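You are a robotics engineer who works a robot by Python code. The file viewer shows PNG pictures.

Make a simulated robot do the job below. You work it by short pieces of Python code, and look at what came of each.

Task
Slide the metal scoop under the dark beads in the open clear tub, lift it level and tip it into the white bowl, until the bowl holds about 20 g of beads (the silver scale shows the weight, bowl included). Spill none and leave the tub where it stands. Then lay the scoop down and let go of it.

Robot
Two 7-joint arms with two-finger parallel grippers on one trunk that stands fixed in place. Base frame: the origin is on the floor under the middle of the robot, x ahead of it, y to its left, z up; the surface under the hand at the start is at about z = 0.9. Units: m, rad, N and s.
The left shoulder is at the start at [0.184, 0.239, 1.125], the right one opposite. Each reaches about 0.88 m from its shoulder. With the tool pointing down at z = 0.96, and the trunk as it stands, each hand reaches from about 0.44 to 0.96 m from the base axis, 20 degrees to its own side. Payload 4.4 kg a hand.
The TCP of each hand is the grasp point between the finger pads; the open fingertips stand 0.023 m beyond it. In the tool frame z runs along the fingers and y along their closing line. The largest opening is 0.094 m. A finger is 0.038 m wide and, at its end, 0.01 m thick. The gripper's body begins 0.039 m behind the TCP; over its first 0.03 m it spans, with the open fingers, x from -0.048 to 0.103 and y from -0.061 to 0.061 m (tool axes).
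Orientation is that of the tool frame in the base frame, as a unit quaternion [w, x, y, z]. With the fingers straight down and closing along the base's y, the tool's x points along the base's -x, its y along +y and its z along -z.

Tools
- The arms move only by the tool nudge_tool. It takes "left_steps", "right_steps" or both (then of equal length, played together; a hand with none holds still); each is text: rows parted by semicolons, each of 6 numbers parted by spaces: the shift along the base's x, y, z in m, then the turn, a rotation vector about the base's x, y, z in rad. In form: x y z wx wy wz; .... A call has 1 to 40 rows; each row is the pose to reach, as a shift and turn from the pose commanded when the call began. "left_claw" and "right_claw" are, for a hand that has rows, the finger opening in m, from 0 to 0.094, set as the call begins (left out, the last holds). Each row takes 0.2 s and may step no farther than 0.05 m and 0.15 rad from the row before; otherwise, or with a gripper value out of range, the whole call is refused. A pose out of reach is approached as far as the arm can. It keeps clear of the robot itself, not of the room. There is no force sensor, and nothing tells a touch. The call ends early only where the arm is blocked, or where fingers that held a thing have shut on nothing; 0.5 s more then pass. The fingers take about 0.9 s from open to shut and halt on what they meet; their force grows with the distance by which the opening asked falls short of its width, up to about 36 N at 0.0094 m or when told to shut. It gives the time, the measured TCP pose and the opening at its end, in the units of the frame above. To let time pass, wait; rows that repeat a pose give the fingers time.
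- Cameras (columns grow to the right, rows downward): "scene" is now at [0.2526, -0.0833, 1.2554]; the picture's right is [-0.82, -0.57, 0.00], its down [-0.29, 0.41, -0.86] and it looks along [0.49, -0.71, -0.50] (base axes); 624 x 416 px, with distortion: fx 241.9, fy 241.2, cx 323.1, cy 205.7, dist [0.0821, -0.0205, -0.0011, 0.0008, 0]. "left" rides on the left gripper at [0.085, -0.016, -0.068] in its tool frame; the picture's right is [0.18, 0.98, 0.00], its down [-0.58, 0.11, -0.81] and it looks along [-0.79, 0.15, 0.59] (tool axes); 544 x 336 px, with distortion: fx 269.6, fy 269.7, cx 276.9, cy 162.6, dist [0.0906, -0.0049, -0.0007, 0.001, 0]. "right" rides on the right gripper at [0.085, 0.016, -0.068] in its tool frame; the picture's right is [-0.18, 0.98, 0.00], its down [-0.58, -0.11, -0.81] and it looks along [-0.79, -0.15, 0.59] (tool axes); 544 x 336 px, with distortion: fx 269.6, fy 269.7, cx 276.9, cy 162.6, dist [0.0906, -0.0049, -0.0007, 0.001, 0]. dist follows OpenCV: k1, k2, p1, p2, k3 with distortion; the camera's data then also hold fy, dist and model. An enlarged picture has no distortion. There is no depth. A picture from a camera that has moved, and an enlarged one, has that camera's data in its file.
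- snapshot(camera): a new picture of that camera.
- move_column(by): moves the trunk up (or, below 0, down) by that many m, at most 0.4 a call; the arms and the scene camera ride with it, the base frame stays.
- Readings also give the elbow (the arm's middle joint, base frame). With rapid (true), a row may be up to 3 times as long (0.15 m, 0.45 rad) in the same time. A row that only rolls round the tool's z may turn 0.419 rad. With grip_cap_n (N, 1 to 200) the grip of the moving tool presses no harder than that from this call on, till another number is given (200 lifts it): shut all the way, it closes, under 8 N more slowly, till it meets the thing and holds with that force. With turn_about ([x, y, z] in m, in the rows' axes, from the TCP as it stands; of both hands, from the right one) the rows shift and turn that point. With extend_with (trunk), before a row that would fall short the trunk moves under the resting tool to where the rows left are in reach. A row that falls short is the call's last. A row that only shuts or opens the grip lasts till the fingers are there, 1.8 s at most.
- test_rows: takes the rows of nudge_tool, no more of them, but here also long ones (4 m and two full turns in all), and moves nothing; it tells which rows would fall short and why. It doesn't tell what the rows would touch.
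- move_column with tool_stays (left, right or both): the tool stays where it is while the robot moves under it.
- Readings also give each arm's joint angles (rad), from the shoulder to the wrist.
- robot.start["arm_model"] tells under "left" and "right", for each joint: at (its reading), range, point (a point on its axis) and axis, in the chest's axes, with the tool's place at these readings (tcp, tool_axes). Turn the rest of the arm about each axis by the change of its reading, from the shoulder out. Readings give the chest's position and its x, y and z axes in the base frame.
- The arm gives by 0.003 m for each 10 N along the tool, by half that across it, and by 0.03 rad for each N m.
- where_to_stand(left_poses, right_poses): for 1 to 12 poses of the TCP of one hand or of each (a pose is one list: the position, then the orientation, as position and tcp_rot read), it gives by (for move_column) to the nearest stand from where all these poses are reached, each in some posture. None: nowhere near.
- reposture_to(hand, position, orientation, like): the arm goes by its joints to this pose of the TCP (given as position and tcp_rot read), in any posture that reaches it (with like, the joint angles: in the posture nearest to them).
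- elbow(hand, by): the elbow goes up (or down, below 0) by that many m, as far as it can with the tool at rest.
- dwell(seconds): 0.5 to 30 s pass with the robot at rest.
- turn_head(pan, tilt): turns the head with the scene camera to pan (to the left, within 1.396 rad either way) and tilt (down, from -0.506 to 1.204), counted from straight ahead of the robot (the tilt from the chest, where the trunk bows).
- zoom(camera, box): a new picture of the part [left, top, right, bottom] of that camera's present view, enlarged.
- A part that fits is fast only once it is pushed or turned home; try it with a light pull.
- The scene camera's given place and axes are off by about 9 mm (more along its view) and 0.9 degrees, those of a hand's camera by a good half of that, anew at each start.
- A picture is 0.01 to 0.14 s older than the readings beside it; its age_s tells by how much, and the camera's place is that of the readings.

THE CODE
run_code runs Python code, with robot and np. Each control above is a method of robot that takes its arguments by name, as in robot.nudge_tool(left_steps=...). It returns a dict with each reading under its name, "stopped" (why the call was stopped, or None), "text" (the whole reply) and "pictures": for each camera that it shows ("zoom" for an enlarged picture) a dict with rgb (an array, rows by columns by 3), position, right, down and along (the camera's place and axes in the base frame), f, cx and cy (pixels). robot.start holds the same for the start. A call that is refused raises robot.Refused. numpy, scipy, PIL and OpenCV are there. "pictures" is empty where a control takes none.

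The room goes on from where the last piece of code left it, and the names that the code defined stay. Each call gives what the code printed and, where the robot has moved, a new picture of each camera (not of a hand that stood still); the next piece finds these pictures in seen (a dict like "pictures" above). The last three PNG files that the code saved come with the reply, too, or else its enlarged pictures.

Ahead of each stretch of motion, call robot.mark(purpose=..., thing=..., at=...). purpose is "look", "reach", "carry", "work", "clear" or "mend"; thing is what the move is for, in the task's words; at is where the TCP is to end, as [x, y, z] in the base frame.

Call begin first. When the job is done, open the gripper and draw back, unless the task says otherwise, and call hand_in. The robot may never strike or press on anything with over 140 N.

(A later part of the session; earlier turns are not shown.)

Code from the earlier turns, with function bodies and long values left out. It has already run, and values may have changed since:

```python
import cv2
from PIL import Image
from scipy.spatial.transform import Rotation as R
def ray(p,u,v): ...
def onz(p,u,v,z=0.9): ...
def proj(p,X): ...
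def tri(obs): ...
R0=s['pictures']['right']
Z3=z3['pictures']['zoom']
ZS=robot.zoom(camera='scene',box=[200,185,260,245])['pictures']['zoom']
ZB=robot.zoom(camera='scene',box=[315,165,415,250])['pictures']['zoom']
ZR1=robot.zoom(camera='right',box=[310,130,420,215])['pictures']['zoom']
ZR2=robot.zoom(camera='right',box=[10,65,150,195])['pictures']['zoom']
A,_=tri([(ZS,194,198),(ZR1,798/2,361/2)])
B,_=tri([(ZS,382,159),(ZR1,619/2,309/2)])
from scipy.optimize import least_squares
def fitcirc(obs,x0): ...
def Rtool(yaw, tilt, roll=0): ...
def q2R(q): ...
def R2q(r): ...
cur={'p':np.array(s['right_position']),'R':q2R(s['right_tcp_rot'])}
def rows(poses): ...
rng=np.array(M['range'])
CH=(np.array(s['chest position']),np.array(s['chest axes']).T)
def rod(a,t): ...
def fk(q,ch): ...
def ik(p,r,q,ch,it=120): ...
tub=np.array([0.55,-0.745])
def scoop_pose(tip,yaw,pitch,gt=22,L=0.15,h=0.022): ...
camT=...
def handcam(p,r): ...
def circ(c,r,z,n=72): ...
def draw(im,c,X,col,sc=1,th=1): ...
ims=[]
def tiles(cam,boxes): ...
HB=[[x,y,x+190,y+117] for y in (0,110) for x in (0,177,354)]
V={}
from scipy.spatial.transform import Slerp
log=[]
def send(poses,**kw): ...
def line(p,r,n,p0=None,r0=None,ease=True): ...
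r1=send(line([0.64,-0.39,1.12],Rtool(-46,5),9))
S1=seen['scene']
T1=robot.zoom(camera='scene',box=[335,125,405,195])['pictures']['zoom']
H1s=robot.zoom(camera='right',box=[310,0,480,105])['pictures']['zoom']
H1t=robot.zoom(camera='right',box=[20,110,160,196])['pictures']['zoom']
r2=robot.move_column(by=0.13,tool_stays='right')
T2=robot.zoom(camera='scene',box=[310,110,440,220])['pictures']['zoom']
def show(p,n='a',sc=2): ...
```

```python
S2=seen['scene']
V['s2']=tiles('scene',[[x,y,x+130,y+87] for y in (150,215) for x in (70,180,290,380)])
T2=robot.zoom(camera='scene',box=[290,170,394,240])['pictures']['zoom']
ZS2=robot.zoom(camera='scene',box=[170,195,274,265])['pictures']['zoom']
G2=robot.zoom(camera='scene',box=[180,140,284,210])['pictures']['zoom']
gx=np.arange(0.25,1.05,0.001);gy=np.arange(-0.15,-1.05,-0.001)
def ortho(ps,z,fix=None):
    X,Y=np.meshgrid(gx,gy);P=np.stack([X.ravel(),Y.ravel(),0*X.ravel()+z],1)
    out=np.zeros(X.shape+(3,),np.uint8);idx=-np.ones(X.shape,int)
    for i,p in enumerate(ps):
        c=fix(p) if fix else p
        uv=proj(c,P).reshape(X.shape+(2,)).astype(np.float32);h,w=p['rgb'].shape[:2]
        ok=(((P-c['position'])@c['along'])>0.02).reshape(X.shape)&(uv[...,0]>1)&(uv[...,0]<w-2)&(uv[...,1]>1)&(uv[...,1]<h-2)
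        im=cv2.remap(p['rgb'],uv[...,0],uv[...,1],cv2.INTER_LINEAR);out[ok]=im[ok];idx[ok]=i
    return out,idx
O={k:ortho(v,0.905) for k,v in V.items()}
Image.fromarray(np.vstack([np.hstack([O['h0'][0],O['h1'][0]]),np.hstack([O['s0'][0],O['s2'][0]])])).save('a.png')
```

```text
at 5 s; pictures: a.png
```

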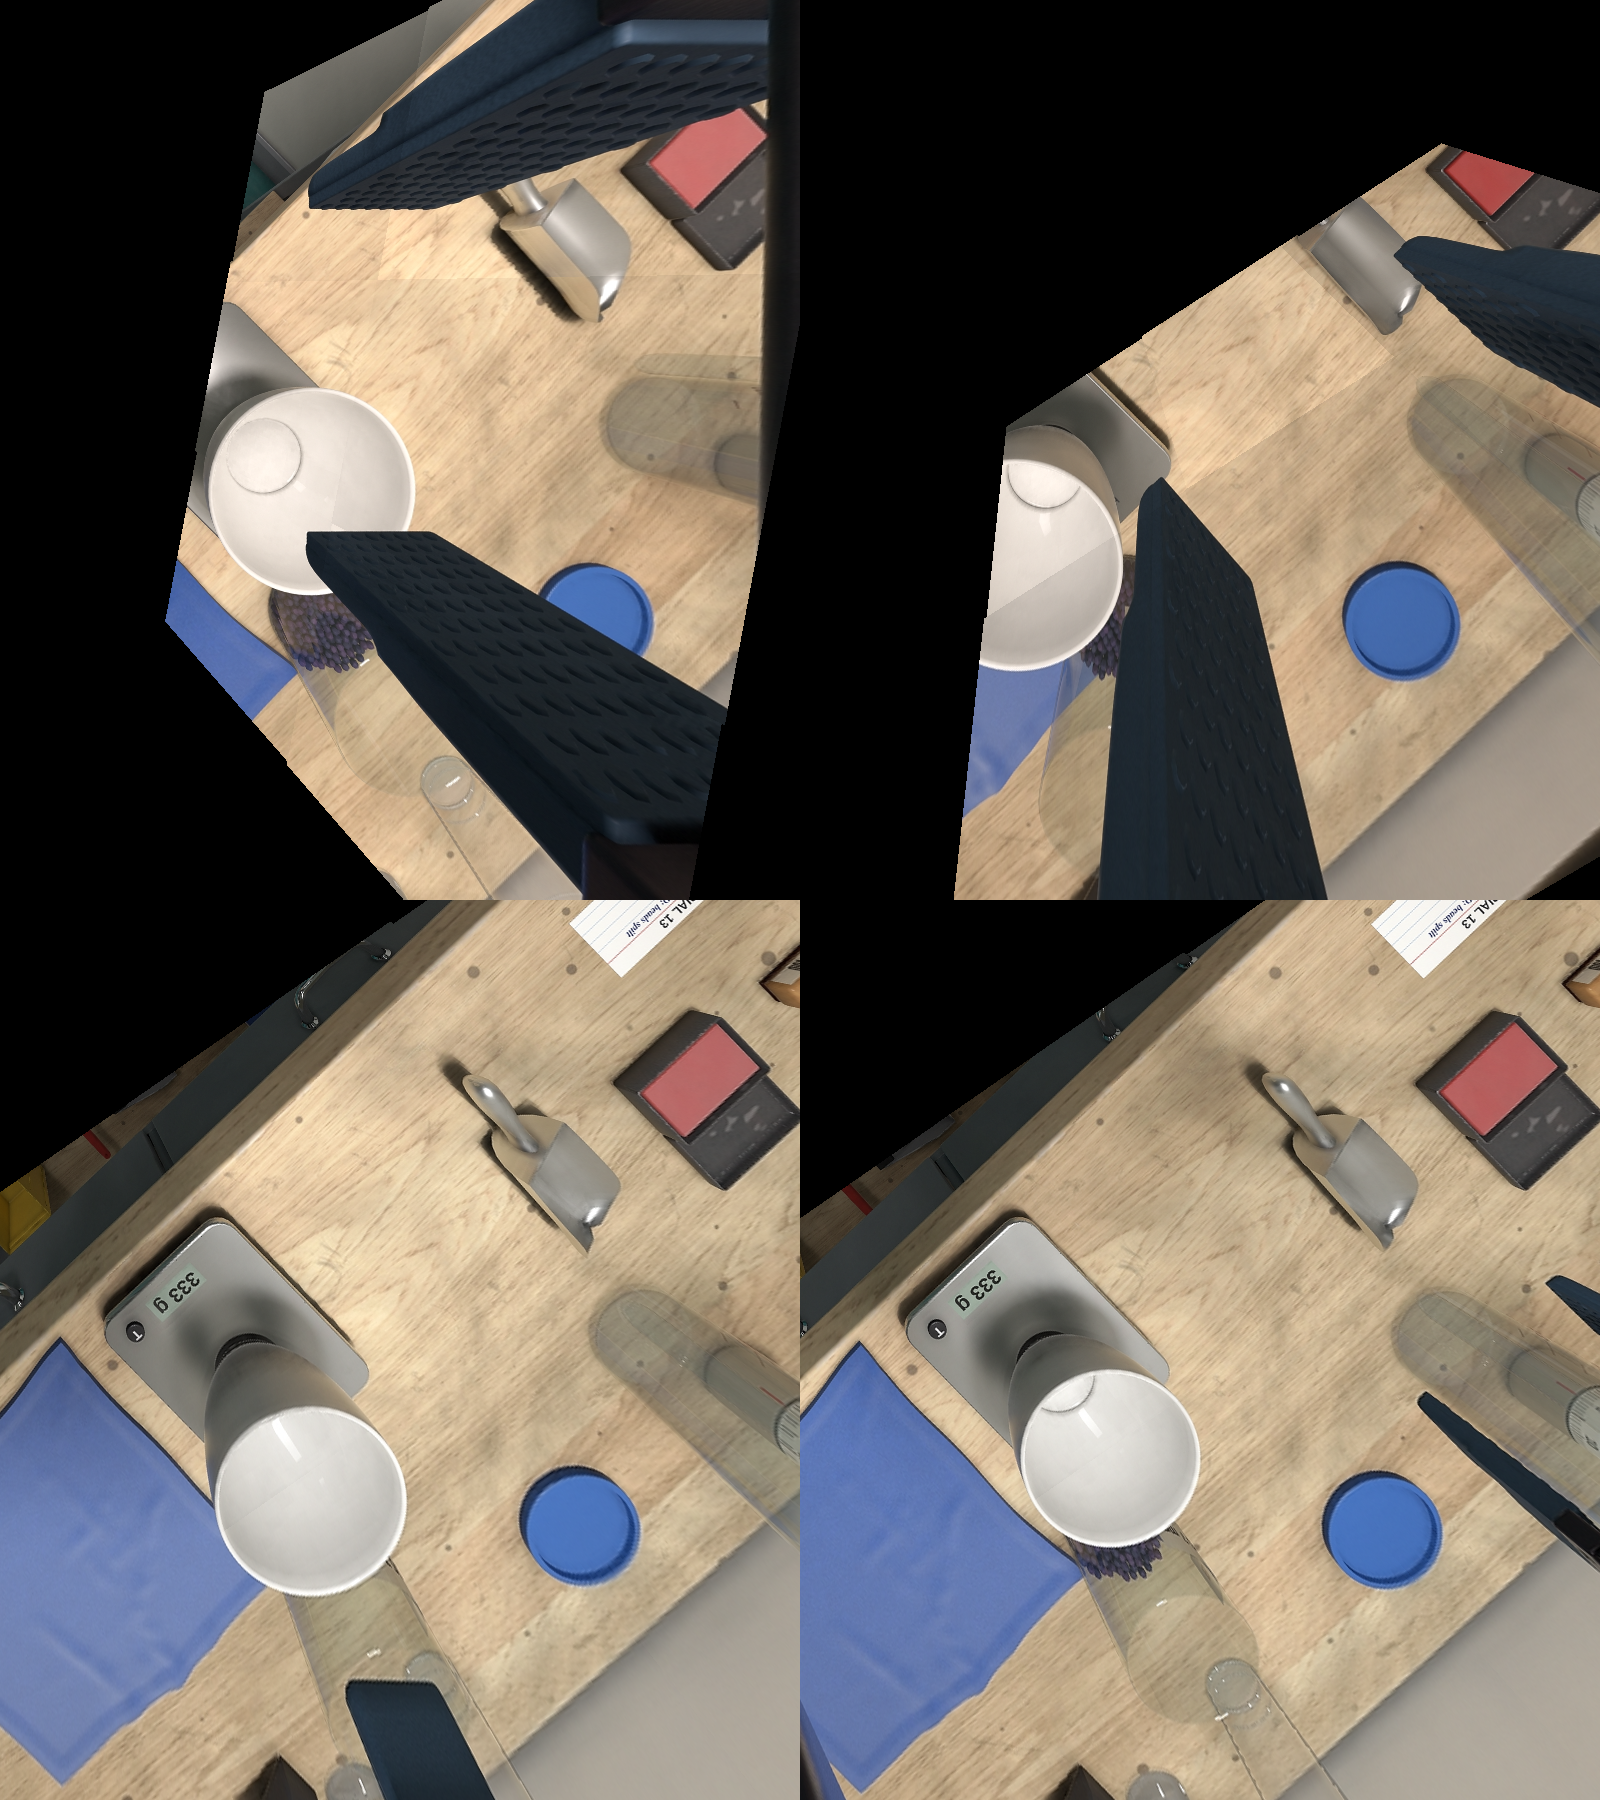

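```python
def corr(p,e):
    Bm=np.stack([p['right'],p['down'],p['along']],1)
    U,_,Vt=np.linalg.svd(Bm);Bm=U@Vt
    c=dict(p);c['position']=np.array(p['position'])+Bm@e[:3];B2=Bm@R.from_rotvec(e[3:6]).as_matrix()
    c['right'],c['down'],c['along']=B2.T;return c
def woodmask(im):
    h=cv2.cvtColor(im,cv2.COLOR_RGB2HSV);return ((h[...,0]>8)&(h[...,0]<25)&(h[...,1]>50)&(h[...,2]>95)).astype(np.uint8)
def hp(im):
    g=np.log(cv2.cvtColor(im,cv2.COLOR_RGB2GRAY).astype(np.float32)+10);return cv2.GaussianBlur(g,(0,0),0.9)-cv2.GaussianBlur(g,(0,0),5)
E={'h':np.zeros(6),'s':np.zeros(6)};ZT_=0.905;DV={}
def fx(k): return lambda p:corr(p,E[k[0]]+DV.get(k,0))
def matchall(keys,rad=26,w=20,thr=0.55):
    O={k:ortho(V[k],ZT_,fx(k)) for k in keys};Hh={k:hp(O[k][0]) for k in keys};Mk={k:woodmask(O[k][0]) for k in keys}
    out=[]
    for i,a in enumerate(keys):
        for b in keys[i+1:]:
            n=0
            for y in range(rad+w,len(gy)-rad-w,22):
                for x in range(rad+w,len(gx)-rad-w,22):
                    if (gx[x]-0.6627)*0.648-(gy[y]+0.2426)*0.762<0.03: continue
                    if Mk[a][y-w:y+w+1,x-w:x+w+1].mean()<0.98 or O[b][1][y,x]<0: continue
                    r=cv2.matchTemplate(Hh[b][y-w-rad:y+w+rad+1,x-w-rad:x+w+rad+1],Hh[a][y-w:y+w+1,x-w:x+w+1],cv2.TM_CCOEFF_NORMED)
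                    _,m,_,(u,v)=cv2.minMaxLoc(r)
                    if m<thr or min(u,v)<1 or max(u,v)>2*rad-1: continue
                    xb,yb=x+u-rad,y+v-rad
                    if Mk[b][yb-w:yb+w+1,xb-w:xb+w+1].mean()<0.98: continue
                    du=0.5*(r[v,u-1]-r[v,u+1])/(r[v,u-1]-2*m+r[v,u+1]);dv=0.5*(r[v-1,u]-r[v+1,u])/(r[v-1,u]-2*m+r[v+1,u])
                    o=[]
                    for k,P in ((a,[gx[x],gy[y],ZT_]),(b,[gx[xb]+du*.001,gy[yb]-dv*.001,ZT_])):
                        c=fx(k)(V[k][0]);d=np.array(P)-c['position'];d=np.array([d@c['right'],d@c['down'],d@c['along']]);o.append(d/np.linalg.norm(d))
                    out.append((a,b,o[0],o[1]));n+=1
            print(a,b,n,end=' | ')
    return out
def bundle(keys,ms,extra=None):
    grp={}
    for a,b,da,db in ms: grp.setdefault((a,b),[]).append((da,db))
    grp={k:np.array(v) for k,v in grp.items()}
    def unpack(x): return {'h':x[:6],'s':x[6:12]},x[12],{k:x[13+6*i:19+6*i] for i,k in enumerate(keys)}
    def res(x,data=False):
        e,z,dv=unpack(x);r=[]
        C={k:corr(V[k][0],e[k[0]]+dv[k]) for k in keys}
        for (a,b),D in grp.items():
            Xs=[]
            for k,d in ((a,D[:,0]),(b,D[:,1])):
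                c=C[k];w=d@np.stack([c['right'],c['down'],c['along']]);Xs.append(c['position']+w*((z-c['position'][2])/w[:,2])[:,None])
            r.append((Xs[0]-Xs[1])[:,:2].ravel()/0.0006)
        r=np.concatenate(r)
        if data: return r*0.6
        r=np.sign(r)*np.sqrt(2*np.log1p(r*r/2))
        pr=[x[:3]/0.003,x[3:6]/0.006,x[6:9]/np.array([0.005,0.005,0.009]),x[9:12]/0.01,[(z-0.9)/0.02]]+[dv[k]/np.array([.0006]*3+[.0015]*3) for k in keys]
        if extra: pr.append(extra(e,dv,z))
        return np.concatenate([r]+pr)
    x0=np.r_[E['h'],E['s'],ZT_,np.zeros(6*len(keys))]
    f=least_squares(res,x0,x_scale=0.002)
    sd=np.sqrt(np.diag(np.linalg.inv(f.jac.T@f.jac)))
    print('\nmedian mm',np.median(np.abs(res(f.x,True))),'sd',sd[:13]);return unpack(f.x)
keys=['h0','h1','s0','s2']
for rad in (26,6):
    ms=matchall(keys,rad);E,ZT_,DV=bundle(keys,ms);print(E,ZT_,DV)
```

```text
h0 h1 130 | h0 s0 174 | h0 s2 174 | h1 s0 140 | h1 s2 144 | s0 s2 338 | 
median mm 0.19943573419095584 sd [0.0015 0.0023 0.0021 0.0011 0.003  0.0022 0.0026 0.0025 0.0034 0.0012
 0.0031 0.0021 0.0029]
{'h': array([-0.0025,  0.0015,  0.004 , -0.0047, -0.0055, -0.0064]), 's': array([-0.0045, -0.0041,  0.0011,  0.004 , -0.0072, -0.0155])} 0.9054746241486537 {'h0': array([ 0.0002,  0.0001,  0.0001, -0.0002,  0.0003, -0.0001]), 'h1': array([-0.0003, -0.    ,  0.    , -0.0001, -0.0006, -0.0003]), 's0': array([ 0.0003, -0.0002, -0.0005,  0.0002,  0.    , -0.0001]), 's2': array([-0.0004,  0.0001,  0.0005, -0.0001, -0.0002, -0.0003])}
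h0 h1 131 | h0 s0 178 | h0 s2 175 | h1 s0 175 | h1 s2 166 | s0 s2 350 | 
median mm 0.0489722075560084 sd [0.0015 0.0023 0.0021 0.0011 0.003  0.0022 0.0026 0.0025 0.0034 0.0011
 0.0031 0.002  0.0029]
{'h': array([-0.0017,  0.0006,  0.0027, -0.0047, -0.0059, -0.0061]), 's': array([-0.0046, -0.0028, -0.0024,  0.004 , -0.007 , -0.0151])} 0.9039788777428663 {'h0': array([ 0.0001,  0.    ,  0.0001, -0.0003,  0.0003, -0.    ]), 'h1': array([-0.0002,  0.    ,  0.    ,  0.    , -0.0006, -0.0004]), 's0': array([ 0.    ,  0.    , -0.0003,  0.0002,  0.0001, -0.0001]), 's2': array([-0.0001, -0.0001,  0.0002, -0.0002, -0.0002, -0.0002])}
at 5 s; pictures: none, as the robot has not moved
```

```python
def fingers(p,r,w):
    out=[]
    for sg in (-1,1):
        y=sg*w/2
        out.append(np.array(p)+r.apply([[-.019,y,-.03],[-.019,y,.023],[.019,y,.023],[.019,y,-.03]]))
    return out
def up(p,sc=2): return cv2.resize(p['rgb'],None,fx=sc,fy=sc,interpolation=cv2.INTER_CUBIC)
def toolpose(p):
    Bm=np.stack([p['right'],p['down'],p['along']],1);Bt=np.stack([camT['right'],camT['down'],camT['along']],1)
    r=R.from_matrix(Bm@Bt.T);return np.array(p['position'])-r.apply(camT['position']),r
HF=robot.zoom(camera='right',box=[110,30,470,252])['pictures']['zoom']
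tp,tr=toolpose(HF);print(tp,r2['right_position'])
im=up(HF)
for F in fingers(tp,tr,0.0938): draw(im,fx('h')(HF),F,(255,0,0),2);draw(im,HF,F,(0,255,0),2)
show(im,'a',1)
im=up(G2);im=np.clip(im*1.6,0,255).astype(np.uint8)
for F in fingers(tp,tr,0.0938): draw(im,fx('s2')(G2),F,(255,0,0),2)
show(im,'b',1)
show(T2,'c')
```

```text
[ 0.6392 -0.3887  1.1174] [0.6393, -0.3898, 1.1177]
at 5 s; pictures: a.png, b.png, c.png
```

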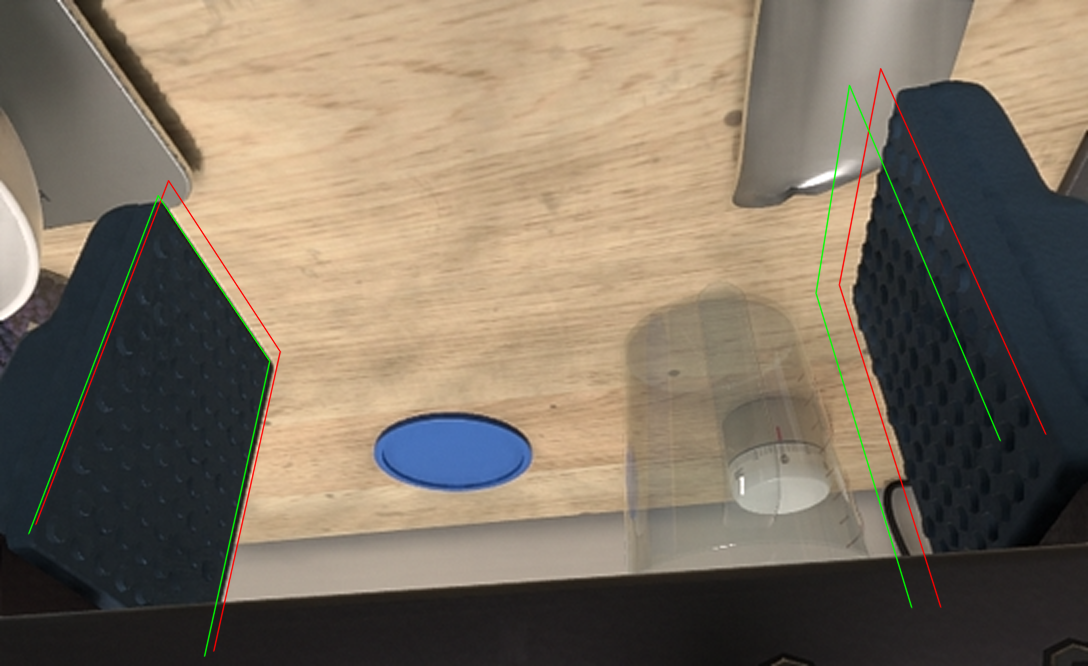

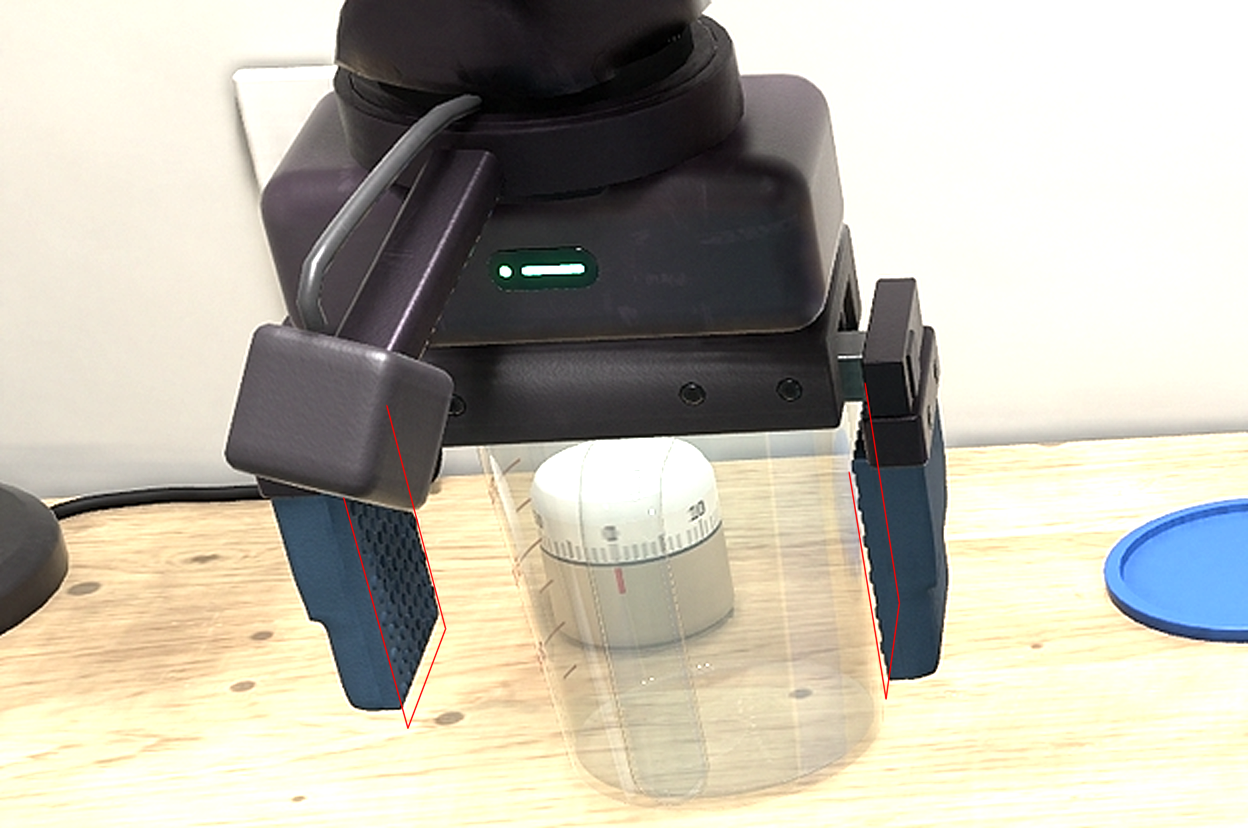

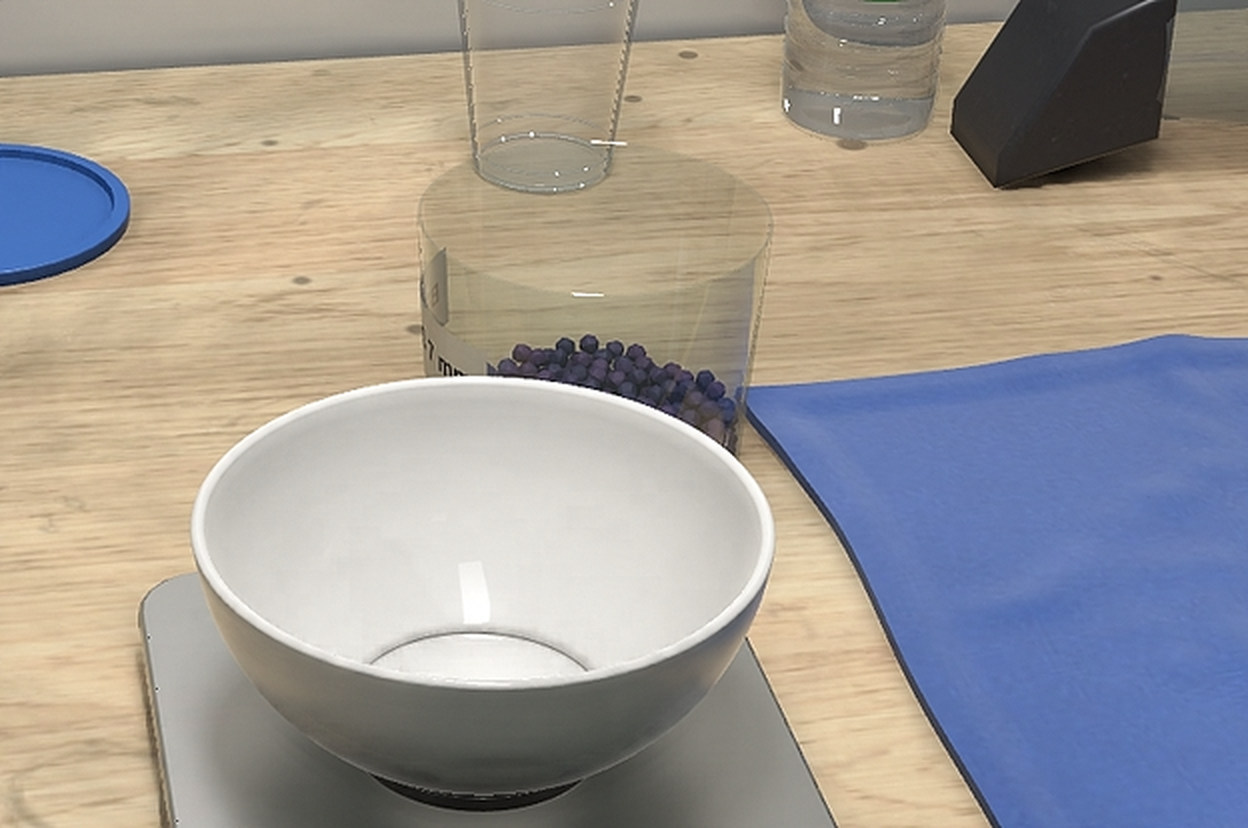

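```python
def fits():
    cT1=fx('s0')(T1);cT2=fx('s2')(T2);cR2=fx('h0')(ZR2);cZB=fx('s0')(ZB);cZ3=fx('h0')(Z3)
    h=lambda c,L:[(c,(u+.5)/2-.5,(v+.5)/2-.5) for u,v in L]
    bo=h(cZB,[(316,212),(360,148),(450,114),(570,102),(700,118),(820,160),(886,245),(800,327),(630,351),(480,328),(370,283)])
    bo+=[(cZ3,u,v) for u,v in [(152,90),(175,45),(240,26),(310,44),(360,90),(374,135),(345,184),(295,198),(165,135)]]
    bo+=h(cT2,[(191,530),(480,376),(775,535),(470,688)])
    b=fitcirc(bo,[0.47,-0.56,1.0,0.07]);print('bowl',b)
    to=h(cT1,[(380,435),(793,462),(567,516),(592,381)])+h(cT2,[(418,215),(773,222),(587,295),(608,143)])+h(cR2,[(232,385),(562,364),(320,320)])
    t=fitcirc(to,[0.55,-0.745,0.995,0.055]);print('tub',t)
    for a,bb in [((589,343),(565,352)),((636,352),(506,323)),((521,353),(622,368)),((614,349),(535,343)),((706,378),(415,235)),((589,343),(535,343)),((636,352),(482,306)),((565,346),(565,352))]:
        print(a,bb,tri(h(cT2,[a])+h(cR2,[bb])))
    return b[0],t[0]
bowl,tubc=fits()
cZS=fx('s0')(ZS);cR1=fx('h0')(ZR1);cH=fx('h1')(H1s)
A,_=tri([(cZS,194,198),(cR1,798/2,361/2)]);print('backL',A,_)
B,_=tri([(cZS,382,159),(cR1,619/2,309/2),(cH,358/2,121/2)]);print('backR',B,_,np.linalg.norm(A-B))
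show(ZS2,'a');show(ZS,'b');show(H1t,'c')
```

```text
bowl (array([ 0.5008, -0.5987,  0.9896,  0.0744]), array([ 0.5, -0.7, -0.2,  0.8,  0.6,  1.3, -0. , -0.1,  0.6, -0.1,  0.5,
       -0.5, -3.2, -1.5,  3. ,  0.8, -0.5, -1.9, -0.8,  4.1, -0.1,  0.2,
        0.3,  0.5]))
tub (array([ 0.5709, -0.7637,  0.9912,  0.0546]), array([ 0.4,  0.2, -0.6, -0.3,  0.1,  0.2, -0.2, -0.4, -0.4, -0.6,  0.8]))
(589, 343) (565, 352) (array([ 0.5763, -0.7701,  0.9434]), [0.0020559196374266217, 0.0020559196374266586])
(636, 352) (506, 323) (array([ 0.5687, -0.786 ,  0.9361]), [0.0027849757606535188, 0.002784975760653567])
(521, 353) (622, 368) (array([ 0.6107, -0.7864,  0.9195]), [3.0068373928276857e-06, 3.0068373930204776e-06])
(614, 349) (535, 343) (array([ 0.5737, -0.7797,  0.939 ]), [0.003447668182921842, 0.00344766818292226])
(706, 378) (415, 235) (array([ 0.5487, -0.8017,  0.9237]), [4.00338864986845e-05, 4.0033886498727603e-05])
(589, 343) (535, 343) (array([ 0.5935, -0.8014,  0.9223]), [3.827199099541696e-06, 3.827199099738819e-06])
(636, 352) (482, 306) (array([ 0.578 , -0.8065,  0.9215]), [0.00024181681489929827, 0.0002418168148992417])
(565, 346) (565, 352) (array([ 0.6002, -0.7972,  0.9208]), [0.00010578606912929012, 0.00010578606912917915])
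backL [ 0.7823 -0.346   0.9311] [0.00018974377722505824, 0.00018974377722493123]
backR [ 0.7326 -0.3932  0.9438] [0.0011288966176453013, 0.0009199970307993345, 0.0004167328462042673] 0.06964215131527365
at 5 s; pictures: a.png, b.png, c.png
```

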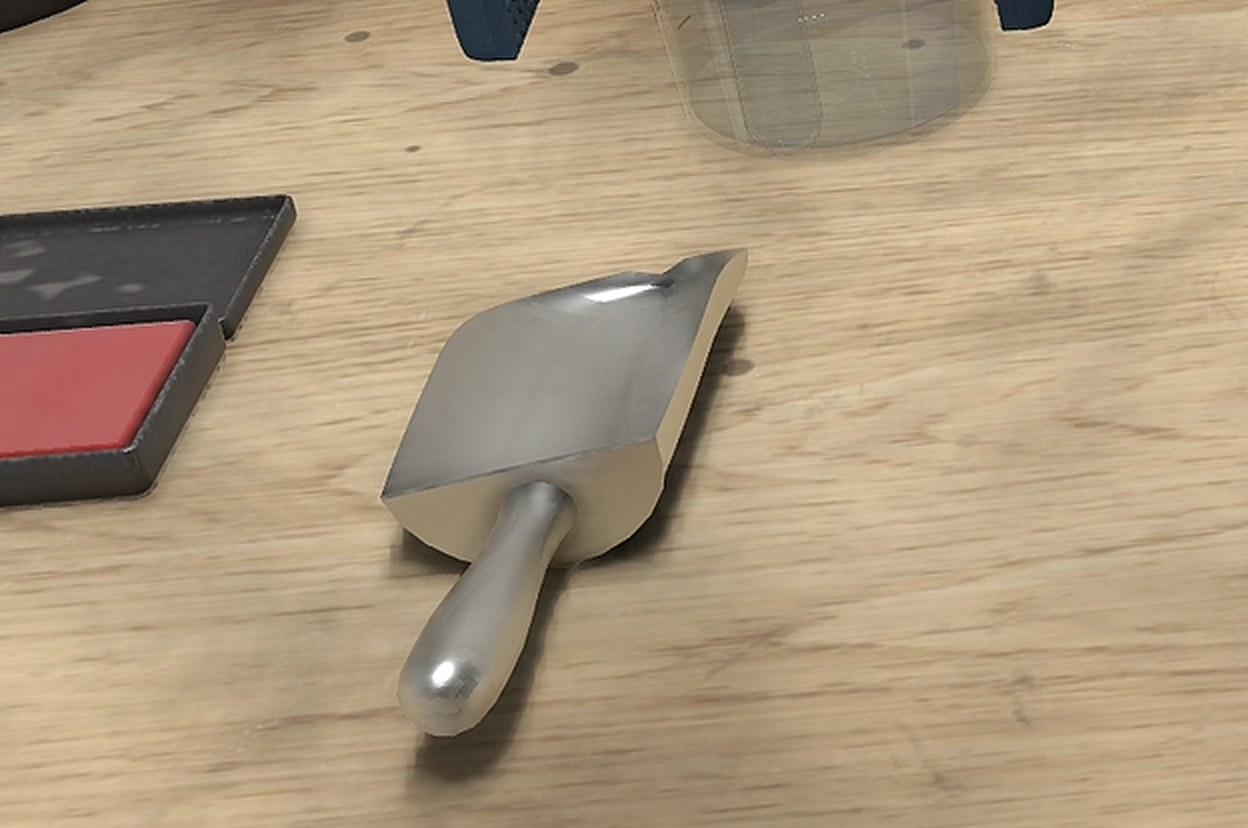

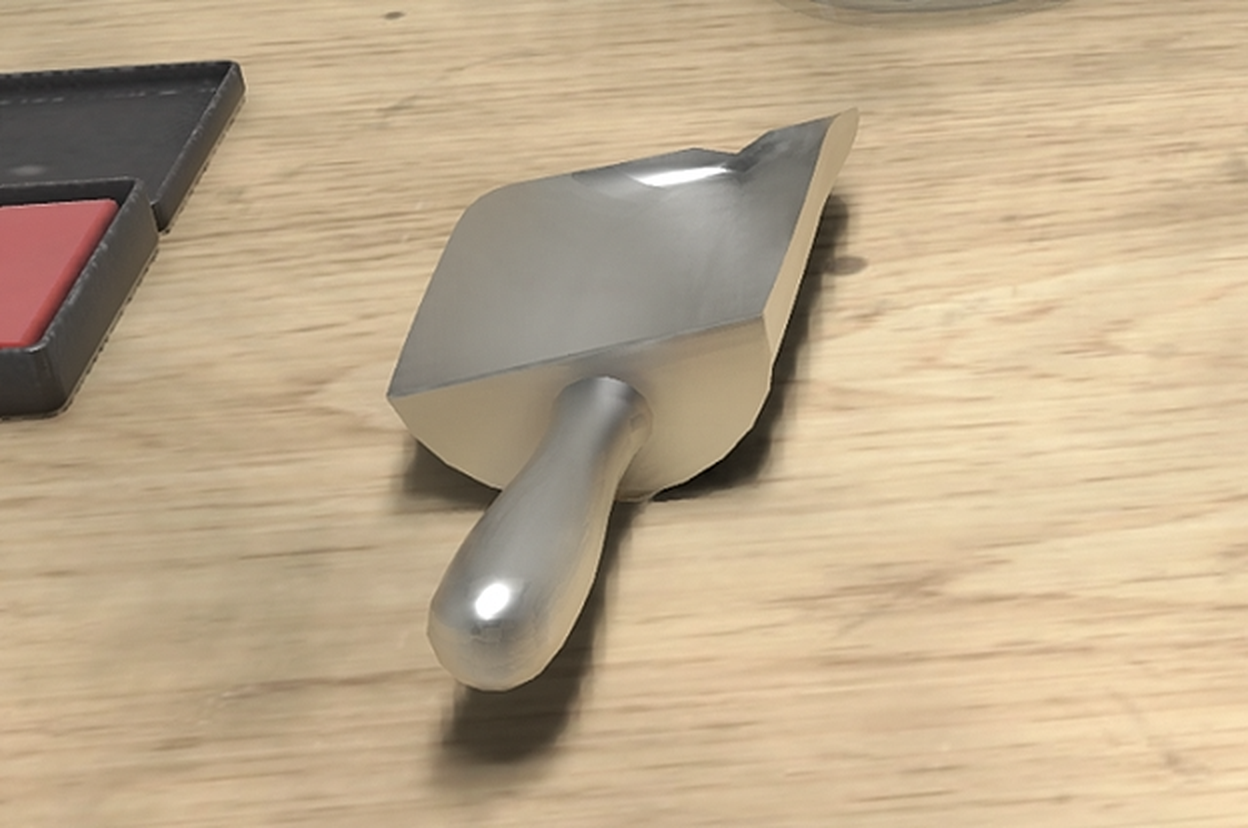

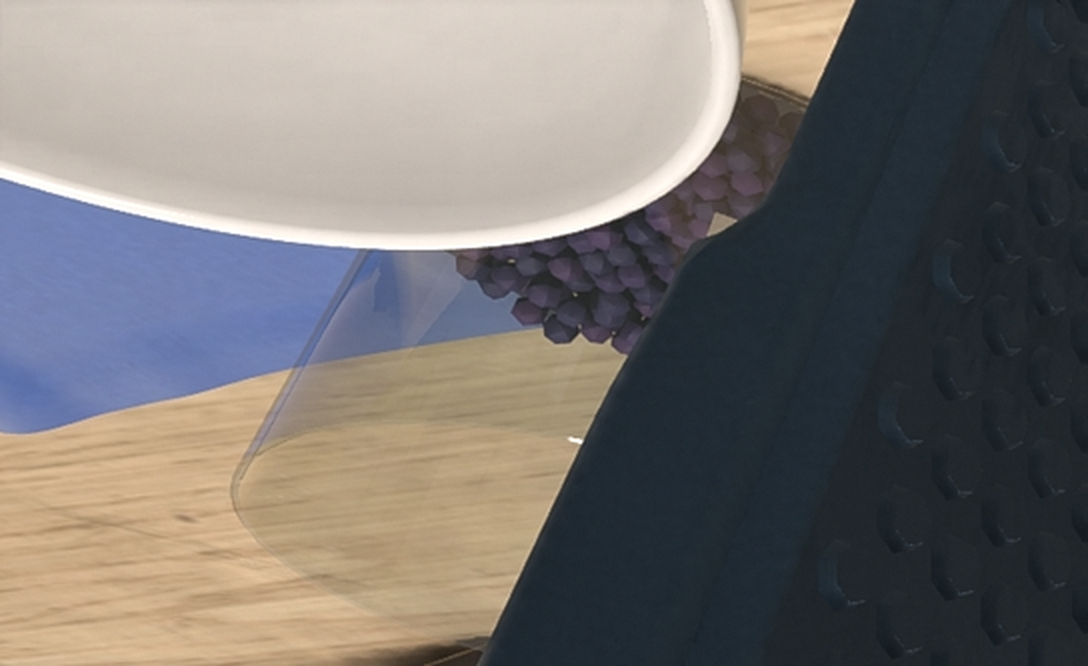

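```python
cZS2=fx('s2')(ZS2)
hh=lambda c,u,v:(c,(u+.5)/2-.5,(v+.5)/2-.5)
A,_=tri([hh(cZS,388,397),hh(cR1,798,361),hh(cZS2,381,497)]);print('backL',A,_)
B,_=tri([hh(cZS,764,316),hh(cR1,619,309),hh(cH,358,121),hh(cZS2,656,437)]);print('backR',B,_,np.linalg.norm(A-B))
J,_=tri([hh(cZS,603,420),hh(cZS2,540,515),hh(cR1,693,280)]);print('junction',J,_)
En,_=tri([hh(cZS,490,628),hh(cZS2,447,686)]);print('end',En,_,50/2/ZS2['f']*np.dot(En-cZS2['position'],cZS2['along']))
N,_=tri([hh(cZS,738,153),hh(cZS2,661,274),hh(cH,425,586),hh(cR1,268,466)]);print('notch',N,_)
N2,_=tri([hh(cZS,696,148),hh(cZS2,628,272),hh(cH,470,588),hh(cR1,298,484)]);print('n left',N2,_)
N3,_=tri([hh(cZS,767,132),hh(cZS2,683,260),hh(cH,393,609),hh(cR1,250,472)]);print('n right',N3,_)
ey=(A-B)/np.linalg.norm(A-B)
def plane(c,a,b):
    o,d1=ray(*hh(c,*a));_,d2=ray(*hh(c,*b));n=np.cross(d1,d2);return n/np.linalg.norm(n)
ns=np.array([plane(cZS,(764,316),(815,175)),plane(cR1,(619,309),(400,425)),plane(cH,(359,130),(320,470)),plane(cZS2,(656,437),(712,300)),plane(cZS,(388,397),(448,245)),plane(cR1,(798,361),(600,463)),plane(cH,(851,0),(752,345)),plane(cZS2,(381,497),(440,358))])
ex=np.linalg.svd(ns)[2][-1];ex*=np.sign(ex[0]);print('axis',ex,np.degrees(np.arctan2(ex[1],ex[0])),ex@ey,ns@ex)
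ey-=ex*(ex@ey);ey/=np.linalg.norm(ey);ez=np.cross(ex,ey);Rsc=np.stack([ex,ey,ez],1);Osc=(A+B)/2
print(Osc,R.from_matrix(Rsc).as_euler('ZYX',degrees=True))
for n,X in dict(J=J,En=En,N=N,N2=N2,N3=N3).items(): print(n,Rsc.T@(X-Osc))
```

```text
backL [ 0.7826 -0.3461  0.9309] [0.0002185200530638215, 8.401740808680856e-05, 0.0001366568018773201]
backR [ 0.7325 -0.3932  0.9439] [0.0006770966994653214, 0.0007920640483614958, 0.0003359149964269611, 0.00030619562288026743] 0.07001279495463698
junction [ 0.7554 -0.3708  0.9232] [0.0001467892037533931, 0.0006818041680393387, 0.0006682324457313685]
end [ 0.7136 -0.3186  0.924 ] [0.00016476457036590728, 0.00016476457036599355] 0.01170993893039383
notch [ 0.8435 -0.467   0.9113] [0.0004577963199317836, 6.980877453145038e-05, 0.0003285392991516617, 0.00032412773219435545]
n left [ 0.8482 -0.4598  0.9145] [0.0008291457629001892, 0.0005181278767743494, 0.0006067145936829367, 0.0006991866298797321]
n right [ 0.8387 -0.4721  0.9157] [0.00022721624612736933, 0.000298230228249679, 0.00034914863616104395, 0.00015133432789043863]
axis [ 0.6872 -0.7265  0.003 ] -46.59152244947821 0.0013020239082244028 [-0.0282 -0.0208 -0.0178 -0.0336  0.0342  0.0075  0.0341  0.0229]
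[ 0.7575 -0.3696  0.9374] [-46.5915  -0.1735 -10.6719]
J [-0.0007  0.0003 -0.0144]
En [-0.0673  0.0055 -0.0124]
N [ 0.1298  0.0005 -0.0268]
N2 [ 0.1277  0.0081 -0.0221]
N3 [ 0.1302 -0.0072 -0.0238]
at 5 s; pictures: none, as the robot has not moved
```

```python
for nm,n_ in (('R',ns[:4]),('L',ns[4:])):
    e=np.linalg.svd(n_)[2][-1];e*=np.sign(e[0]);print(nm,Rsc.T@e,n_@e)
CH2=(np.array(r2['chest position']),np.array(r2['chest axes']).T)
tub=tubc[:2]
def sp(tip,yaw,pitch,gt,L=0.175,h=0.027):
    Rs=R.from_euler('z',yaw,degrees=True)*R.from_euler('y',pitch,degrees=True)
    return np.array(tip)-Rs.apply([L,0,-h]),Rs*R.from_euler('x',10.7,degrees=True)*Rtool(0,gt)
for gt in (20,30):
    for yaw in (0,15,30,45,60):
        q=np.array(r2['right_joint angles']);out=[]
        f=np.array([np.cos(np.radians(yaw)),np.sin(np.radians(yaw))])
        for tip,pit in [([*tub,1.03],30),([*(tub-0.02*f),1.01],70),([*(tub-0.02*f),0.91],78),([*(tub+0.045*f),0.91],45),([*(tub+0.045*f),1.03],-5),([*bowl[:2],1.02],-5),([*bowl[:2],0.98],35)]:
            q,e,m,el=ik(*sp(tip,yaw,pit,gt),q,CH2);out.append('%.3f/%.2f'%(e,m))
        print(gt,yaw,out,el)
fh=np.array([np.cos(np.radians(-50)),np.sin(np.radians(-50)),0])
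pre=np.array([0.730,-0.339,0.936])-0.045*fh+[0,0,0.075]
print(robot.test_rows(right_steps=rows([(pre,Rtool(-50,14))]))['text'])
robot.mark(purpose='reach',thing='metal scoop',at=list(pre))
r3=send(line(pre,Rtool(-50,14),6),right_claw=0.06)
```

```text
R [ 0.9997 -0.0191 -0.0179] [-0.0022  0.0035  0.0069 -0.0076]
L [ 0.9987  0.0492 -0.013 ] [ 0.0041  0.0005  0.0017 -0.0063]
20 0 ['0.000/0.15', '0.207/0.00', '0.261/0.00', '0.261/0.00', '0.000/0.04', '0.000/0.47', '0.000/0.30'] [ 0.0681 -0.6151  1.2894]
20 15 ['0.060/0.00', '0.142/0.00', '0.290/0.00', '0.563/0.00', '0.769/0.00', '0.894/0.00', '0.865/0.00'] [ 0.327  -0.4686  1.3832]
20 30 ['0.190/0.00', '0.211/0.00', '0.269/0.00', '0.275/0.00', '0.242/0.00', '0.000/0.57', '0.000/0.33'] [ 0.1027 -0.6084  1.3176]
20 45 ['0.220/0.00', '0.174/0.00', '0.793/0.00', '0.715/0.00', '0.640/0.00', '0.782/0.00', '0.724/0.00'] [ 0.3271 -0.4694  1.3817]
20 60 ['0.178/0.00', '0.193/0.00', '0.217/0.00', '0.267/0.00', '0.423/0.00', '0.101/0.00', '0.000/0.40'] [ 0.1859 -0.5645  1.3895]
30 0 ['0.000/0.39', '0.213/0.02', '0.314/0.00', '0.209/0.00', '0.000/0.79', '0.000/0.43', '0.000/0.37'] [ 0.0388 -0.6171  1.2601]
30 15 ['0.007/0.00', '0.199/0.01', '0.260/0.00', '0.615/0.00', '0.774/0.00', '0.886/0.00', '0.859/0.00'] [ 0.3269 -0.468   1.3843]
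30 30 ['0.176/0.00', '0.192/0.00', '0.238/0.00', '0.250/0.00', '0.254/0.00', '0.000/0.61', '0.000/0.37'] [ 0.0741 -0.6152  1.2893]
30 45 ['0.255/0.01', '0.138/0.00', '0.659/0.00', '0.629/0.00', '0.647/0.00', '0.783/0.00', '0.716/0.00'] [ 0.327  -0.4689  1.3826]
30 60 ['0.285/0.06', '0.132/0.00', '0.205/0.00', '0.280/0.00', '0.423/0.00', '0.729/0.00', '0.646/0.00'] [ 0.3271 -0.4694  1.3817]
right hand would fall short: row 1 (row 1: joint 1, 2 at its end (1 is at the shoulder); short by 0.131 m and 0.14 rad; another posture of the arm reaches the last pose; with extend_with the robot looks for a place from which the rows are in reach)
t 5.9 stopped None pos [ 0.6461 -0.3764  1.1026] err [-0.055  -0.0719  0.0916] rot err [0.102  0.0941 0.0588] w 0.0599 q [-1.173, 2.566, 1.068, 1.422, 1.967, -1.159, 1.274]
at 6 s; pictures: scene, right
```

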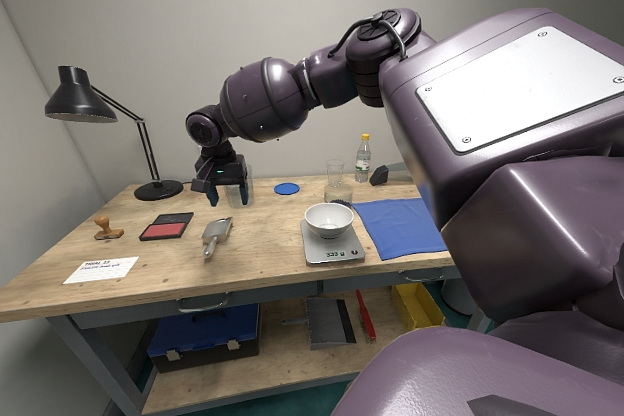

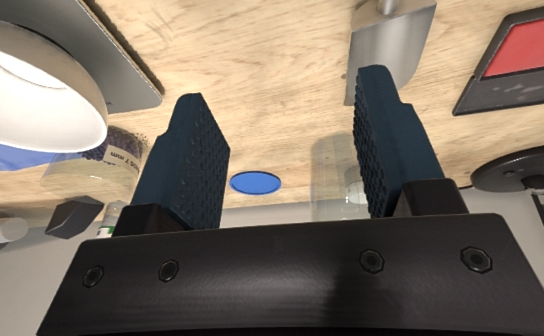

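```python
print(r3['text'])
V['h2']=tiles('right',HB)
H2t=robot.zoom(camera='right',box=[25,120,165,206])['pictures']['zoom']
H2s=robot.zoom(camera='right',box=[300,0,485,114])['pictures']['zoom']
show(H2t,'a');show(H2s,'b')
rs=np.random.RandomState(0)
def sols(p,r,ch,n=25):
    out=[]
    for i in range(n):
        q=rng[:,0]+(0.1+0.8*rs.rand(7))*(rng[:,1]-rng[:,0])
        q,e,m,el=ik(p,r,q,ch,80)
        if e<1e-3 and not any(np.abs(q-o[0]).max()<0.4 for o in out): out.append((q,m,el))
    return sorted(out,key=lambda o:-o[1])
print('grasp')
for o in sols([0.73,-0.339,0.936],Rtool(-50,28),CH2): print(np.round(o[0],2),round(o[1],2),o[2])
for nm,ch in (('low',CH),('now',CH2)):
  for yaw in (0,30,60):
    f=np.array([np.cos(np.radians(yaw)),np.sin(np.radians(yaw))])
    print(nm,'steep',yaw)
    for o in sols(*sp([*(tub-0.02*f),0.91],yaw,75,28),ch,14): print(np.round(o[0],2),round(o[1],2),o[2])
```

```text
t: 5.9
left_position: [0.4692, 0.3075, 1.2571]
left_tcp_rot: [0.001, -0.001, 1.0, 0.0]
left_width: 0.094
left_joint angles: [1.316, 1.496, -0.684, 2.11, -1.215, 1.855, -2.131]
left_elbow: [0.2676, 0.5694, 1.31]
right_position: [0.6461, -0.3764, 1.1026]
right_tcp_rot: [0.048, 0.395, 0.917, -0.022]
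right_width: 0.0599
right_joint angles: [-1.173, 2.566, 1.068, 1.422, 1.967, -1.159, 1.274]
right_elbow: [0.3282, -0.4736, 1.3778]
right hand out of reach, approached as far as the arm can: row 2 (row 2: joint 1, 2 at its end (1 is at the shoulder); short by 0.024 m and 0.017 rad)
right joints allow a turn about the tool's z of: [1.745, -4.189]
trunk travel left (down, up): [-0.24, 0.149]
chest position: [0.0593, -0.0003, 1.2323]
chest axes: [[0.9931, 0.0, -0.117], [0.0, 1.0, 0.0], [0.117, 0.0, 0.9931]]
head pan, tilt: [-0.963, 0.529]
grasp
[ 1.37  0.97 -1.51  1.36  1.07 -1.23  1.73] 0.78 [ 0.41   -0.4563  1.2063]
[ 1.12  0.91 -1.07  1.36  0.84 -1.42  1.59] 0.59 [ 0.3901 -0.4612  1.1358]
[ 1.13  0.91 -1.08  1.36 -2.3   1.42 -1.55] 0.56 [ 0.3905 -0.4615  1.1377]
[ 1.66  0.92 -2.02  1.36 -1.82  0.97 -1.3 ] 0.55 [ 0.4334 -0.4195  1.2789]
[ 0.91  0.73 -0.61  1.35  0.52 -1.6   1.37] 0.41 [ 0.3702 -0.4332  1.0553]
[ 0.85  0.02  0.44  1.34 -0.51 -1.6   0.6 ] 0.4 [ 0.3598 -0.2201  0.9629]
[ 0.8   0.46 -0.19  1.34  0.13 -1.7   1.07] 0.31 [ 0.357  -0.3657  0.9886]
[ 0.99 -0.18  0.81  1.35  2.34  1.45 -2.75] 0.22 [ 0.3726 -0.1473  0.9926]
low steep 0
low steep 30
[1.98 0.92 1.91 0.74 0.58 1.63 1.52] 0.38 [ 0.5015 -0.4353  1.181 ]
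[ 1.81  0.89  1.6   0.74 -2.16 -1.75 -1.74] 0.26 [ 0.5014 -0.4409  1.1355]
[1.65 0.91 1.32 0.74 1.32 1.89 1.34] 0.12 [ 0.4896 -0.4561  1.1003]
[-1.06  2.5   0.15  0.35 -0.78  1.85  1.93] 0.07 [ 0.4044 -0.5039  1.1989]
[-1.1   2.45  0.51  0.35  2.05 -1.9  -1.18] 0.05 [ 0.3977 -0.5109  1.1962]
low steep 60
[ 1.93  0.73  1.72  1.06 -2.22 -1.23 -2.18] 0.64 [ 0.5326 -0.381   1.1517]
[1.5  0.79 1.16 1.05 1.66 1.65 0.84] 0.35 [ 0.4935 -0.4332  1.0398]
[-0.71  2.25  0.52  0.88  1.6  -1.62 -1.26] 0.32 [ 0.3355 -0.541   1.2556]
[-0.62  2.32  0.27  0.89 -1.37  1.54  1.87] 0.25 [ 0.3468 -0.5273  1.2692]
[ 1.97  1.73 -1.78  1.06  1.19 -1.81 -1.24] 0.2 [ 0.3127 -0.5783  1.2242]
[ 1.93  1.74 -1.73  1.06 -1.96  1.81  1.9 ] 0.19 [ 0.3121 -0.5791  1.2218]
[ 1.33  1.7  -0.92  1.05  0.97 -1.94 -1.31] 0.07 [ 0.3076 -0.5889  1.1817]
now steep 0
now steep 30
now steep 60
[1.5  0.76 2.04 0.57 0.68 1.3  1.38] 0.53 [ 0.4276 -0.4317  1.2257]
[1.28 0.73 1.38 0.58 1.44 1.5  1.27] 0.5 [ 0.4143 -0.4414  1.1717]
[1.12 0.8  0.85 0.57 2.04 1.69 1.3 ] 0.32 [ 0.3877 -0.4691  1.1471]
[ 1.29  1.27 -1.39  0.58  1.07 -1.69 -1.31] 0.32 [ 0.335  -0.5368  1.2391]
[ 1.09  0.84  0.7   0.57 -0.94 -1.73 -1.81] 0.28 [ 0.3798 -0.4779  1.1453]
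[ 1.21  1.26 -1.17  0.57 -2.23  1.73  1.8 ] 0.28 [ 0.3325 -0.5385  1.2269]
[ 1.06  1.16 -0.54  0.57  0.39 -1.82 -1.47] 0.18 [ 0.3338 -0.5336  1.1897]
at 6 s; pictures: a.png, b.png
```

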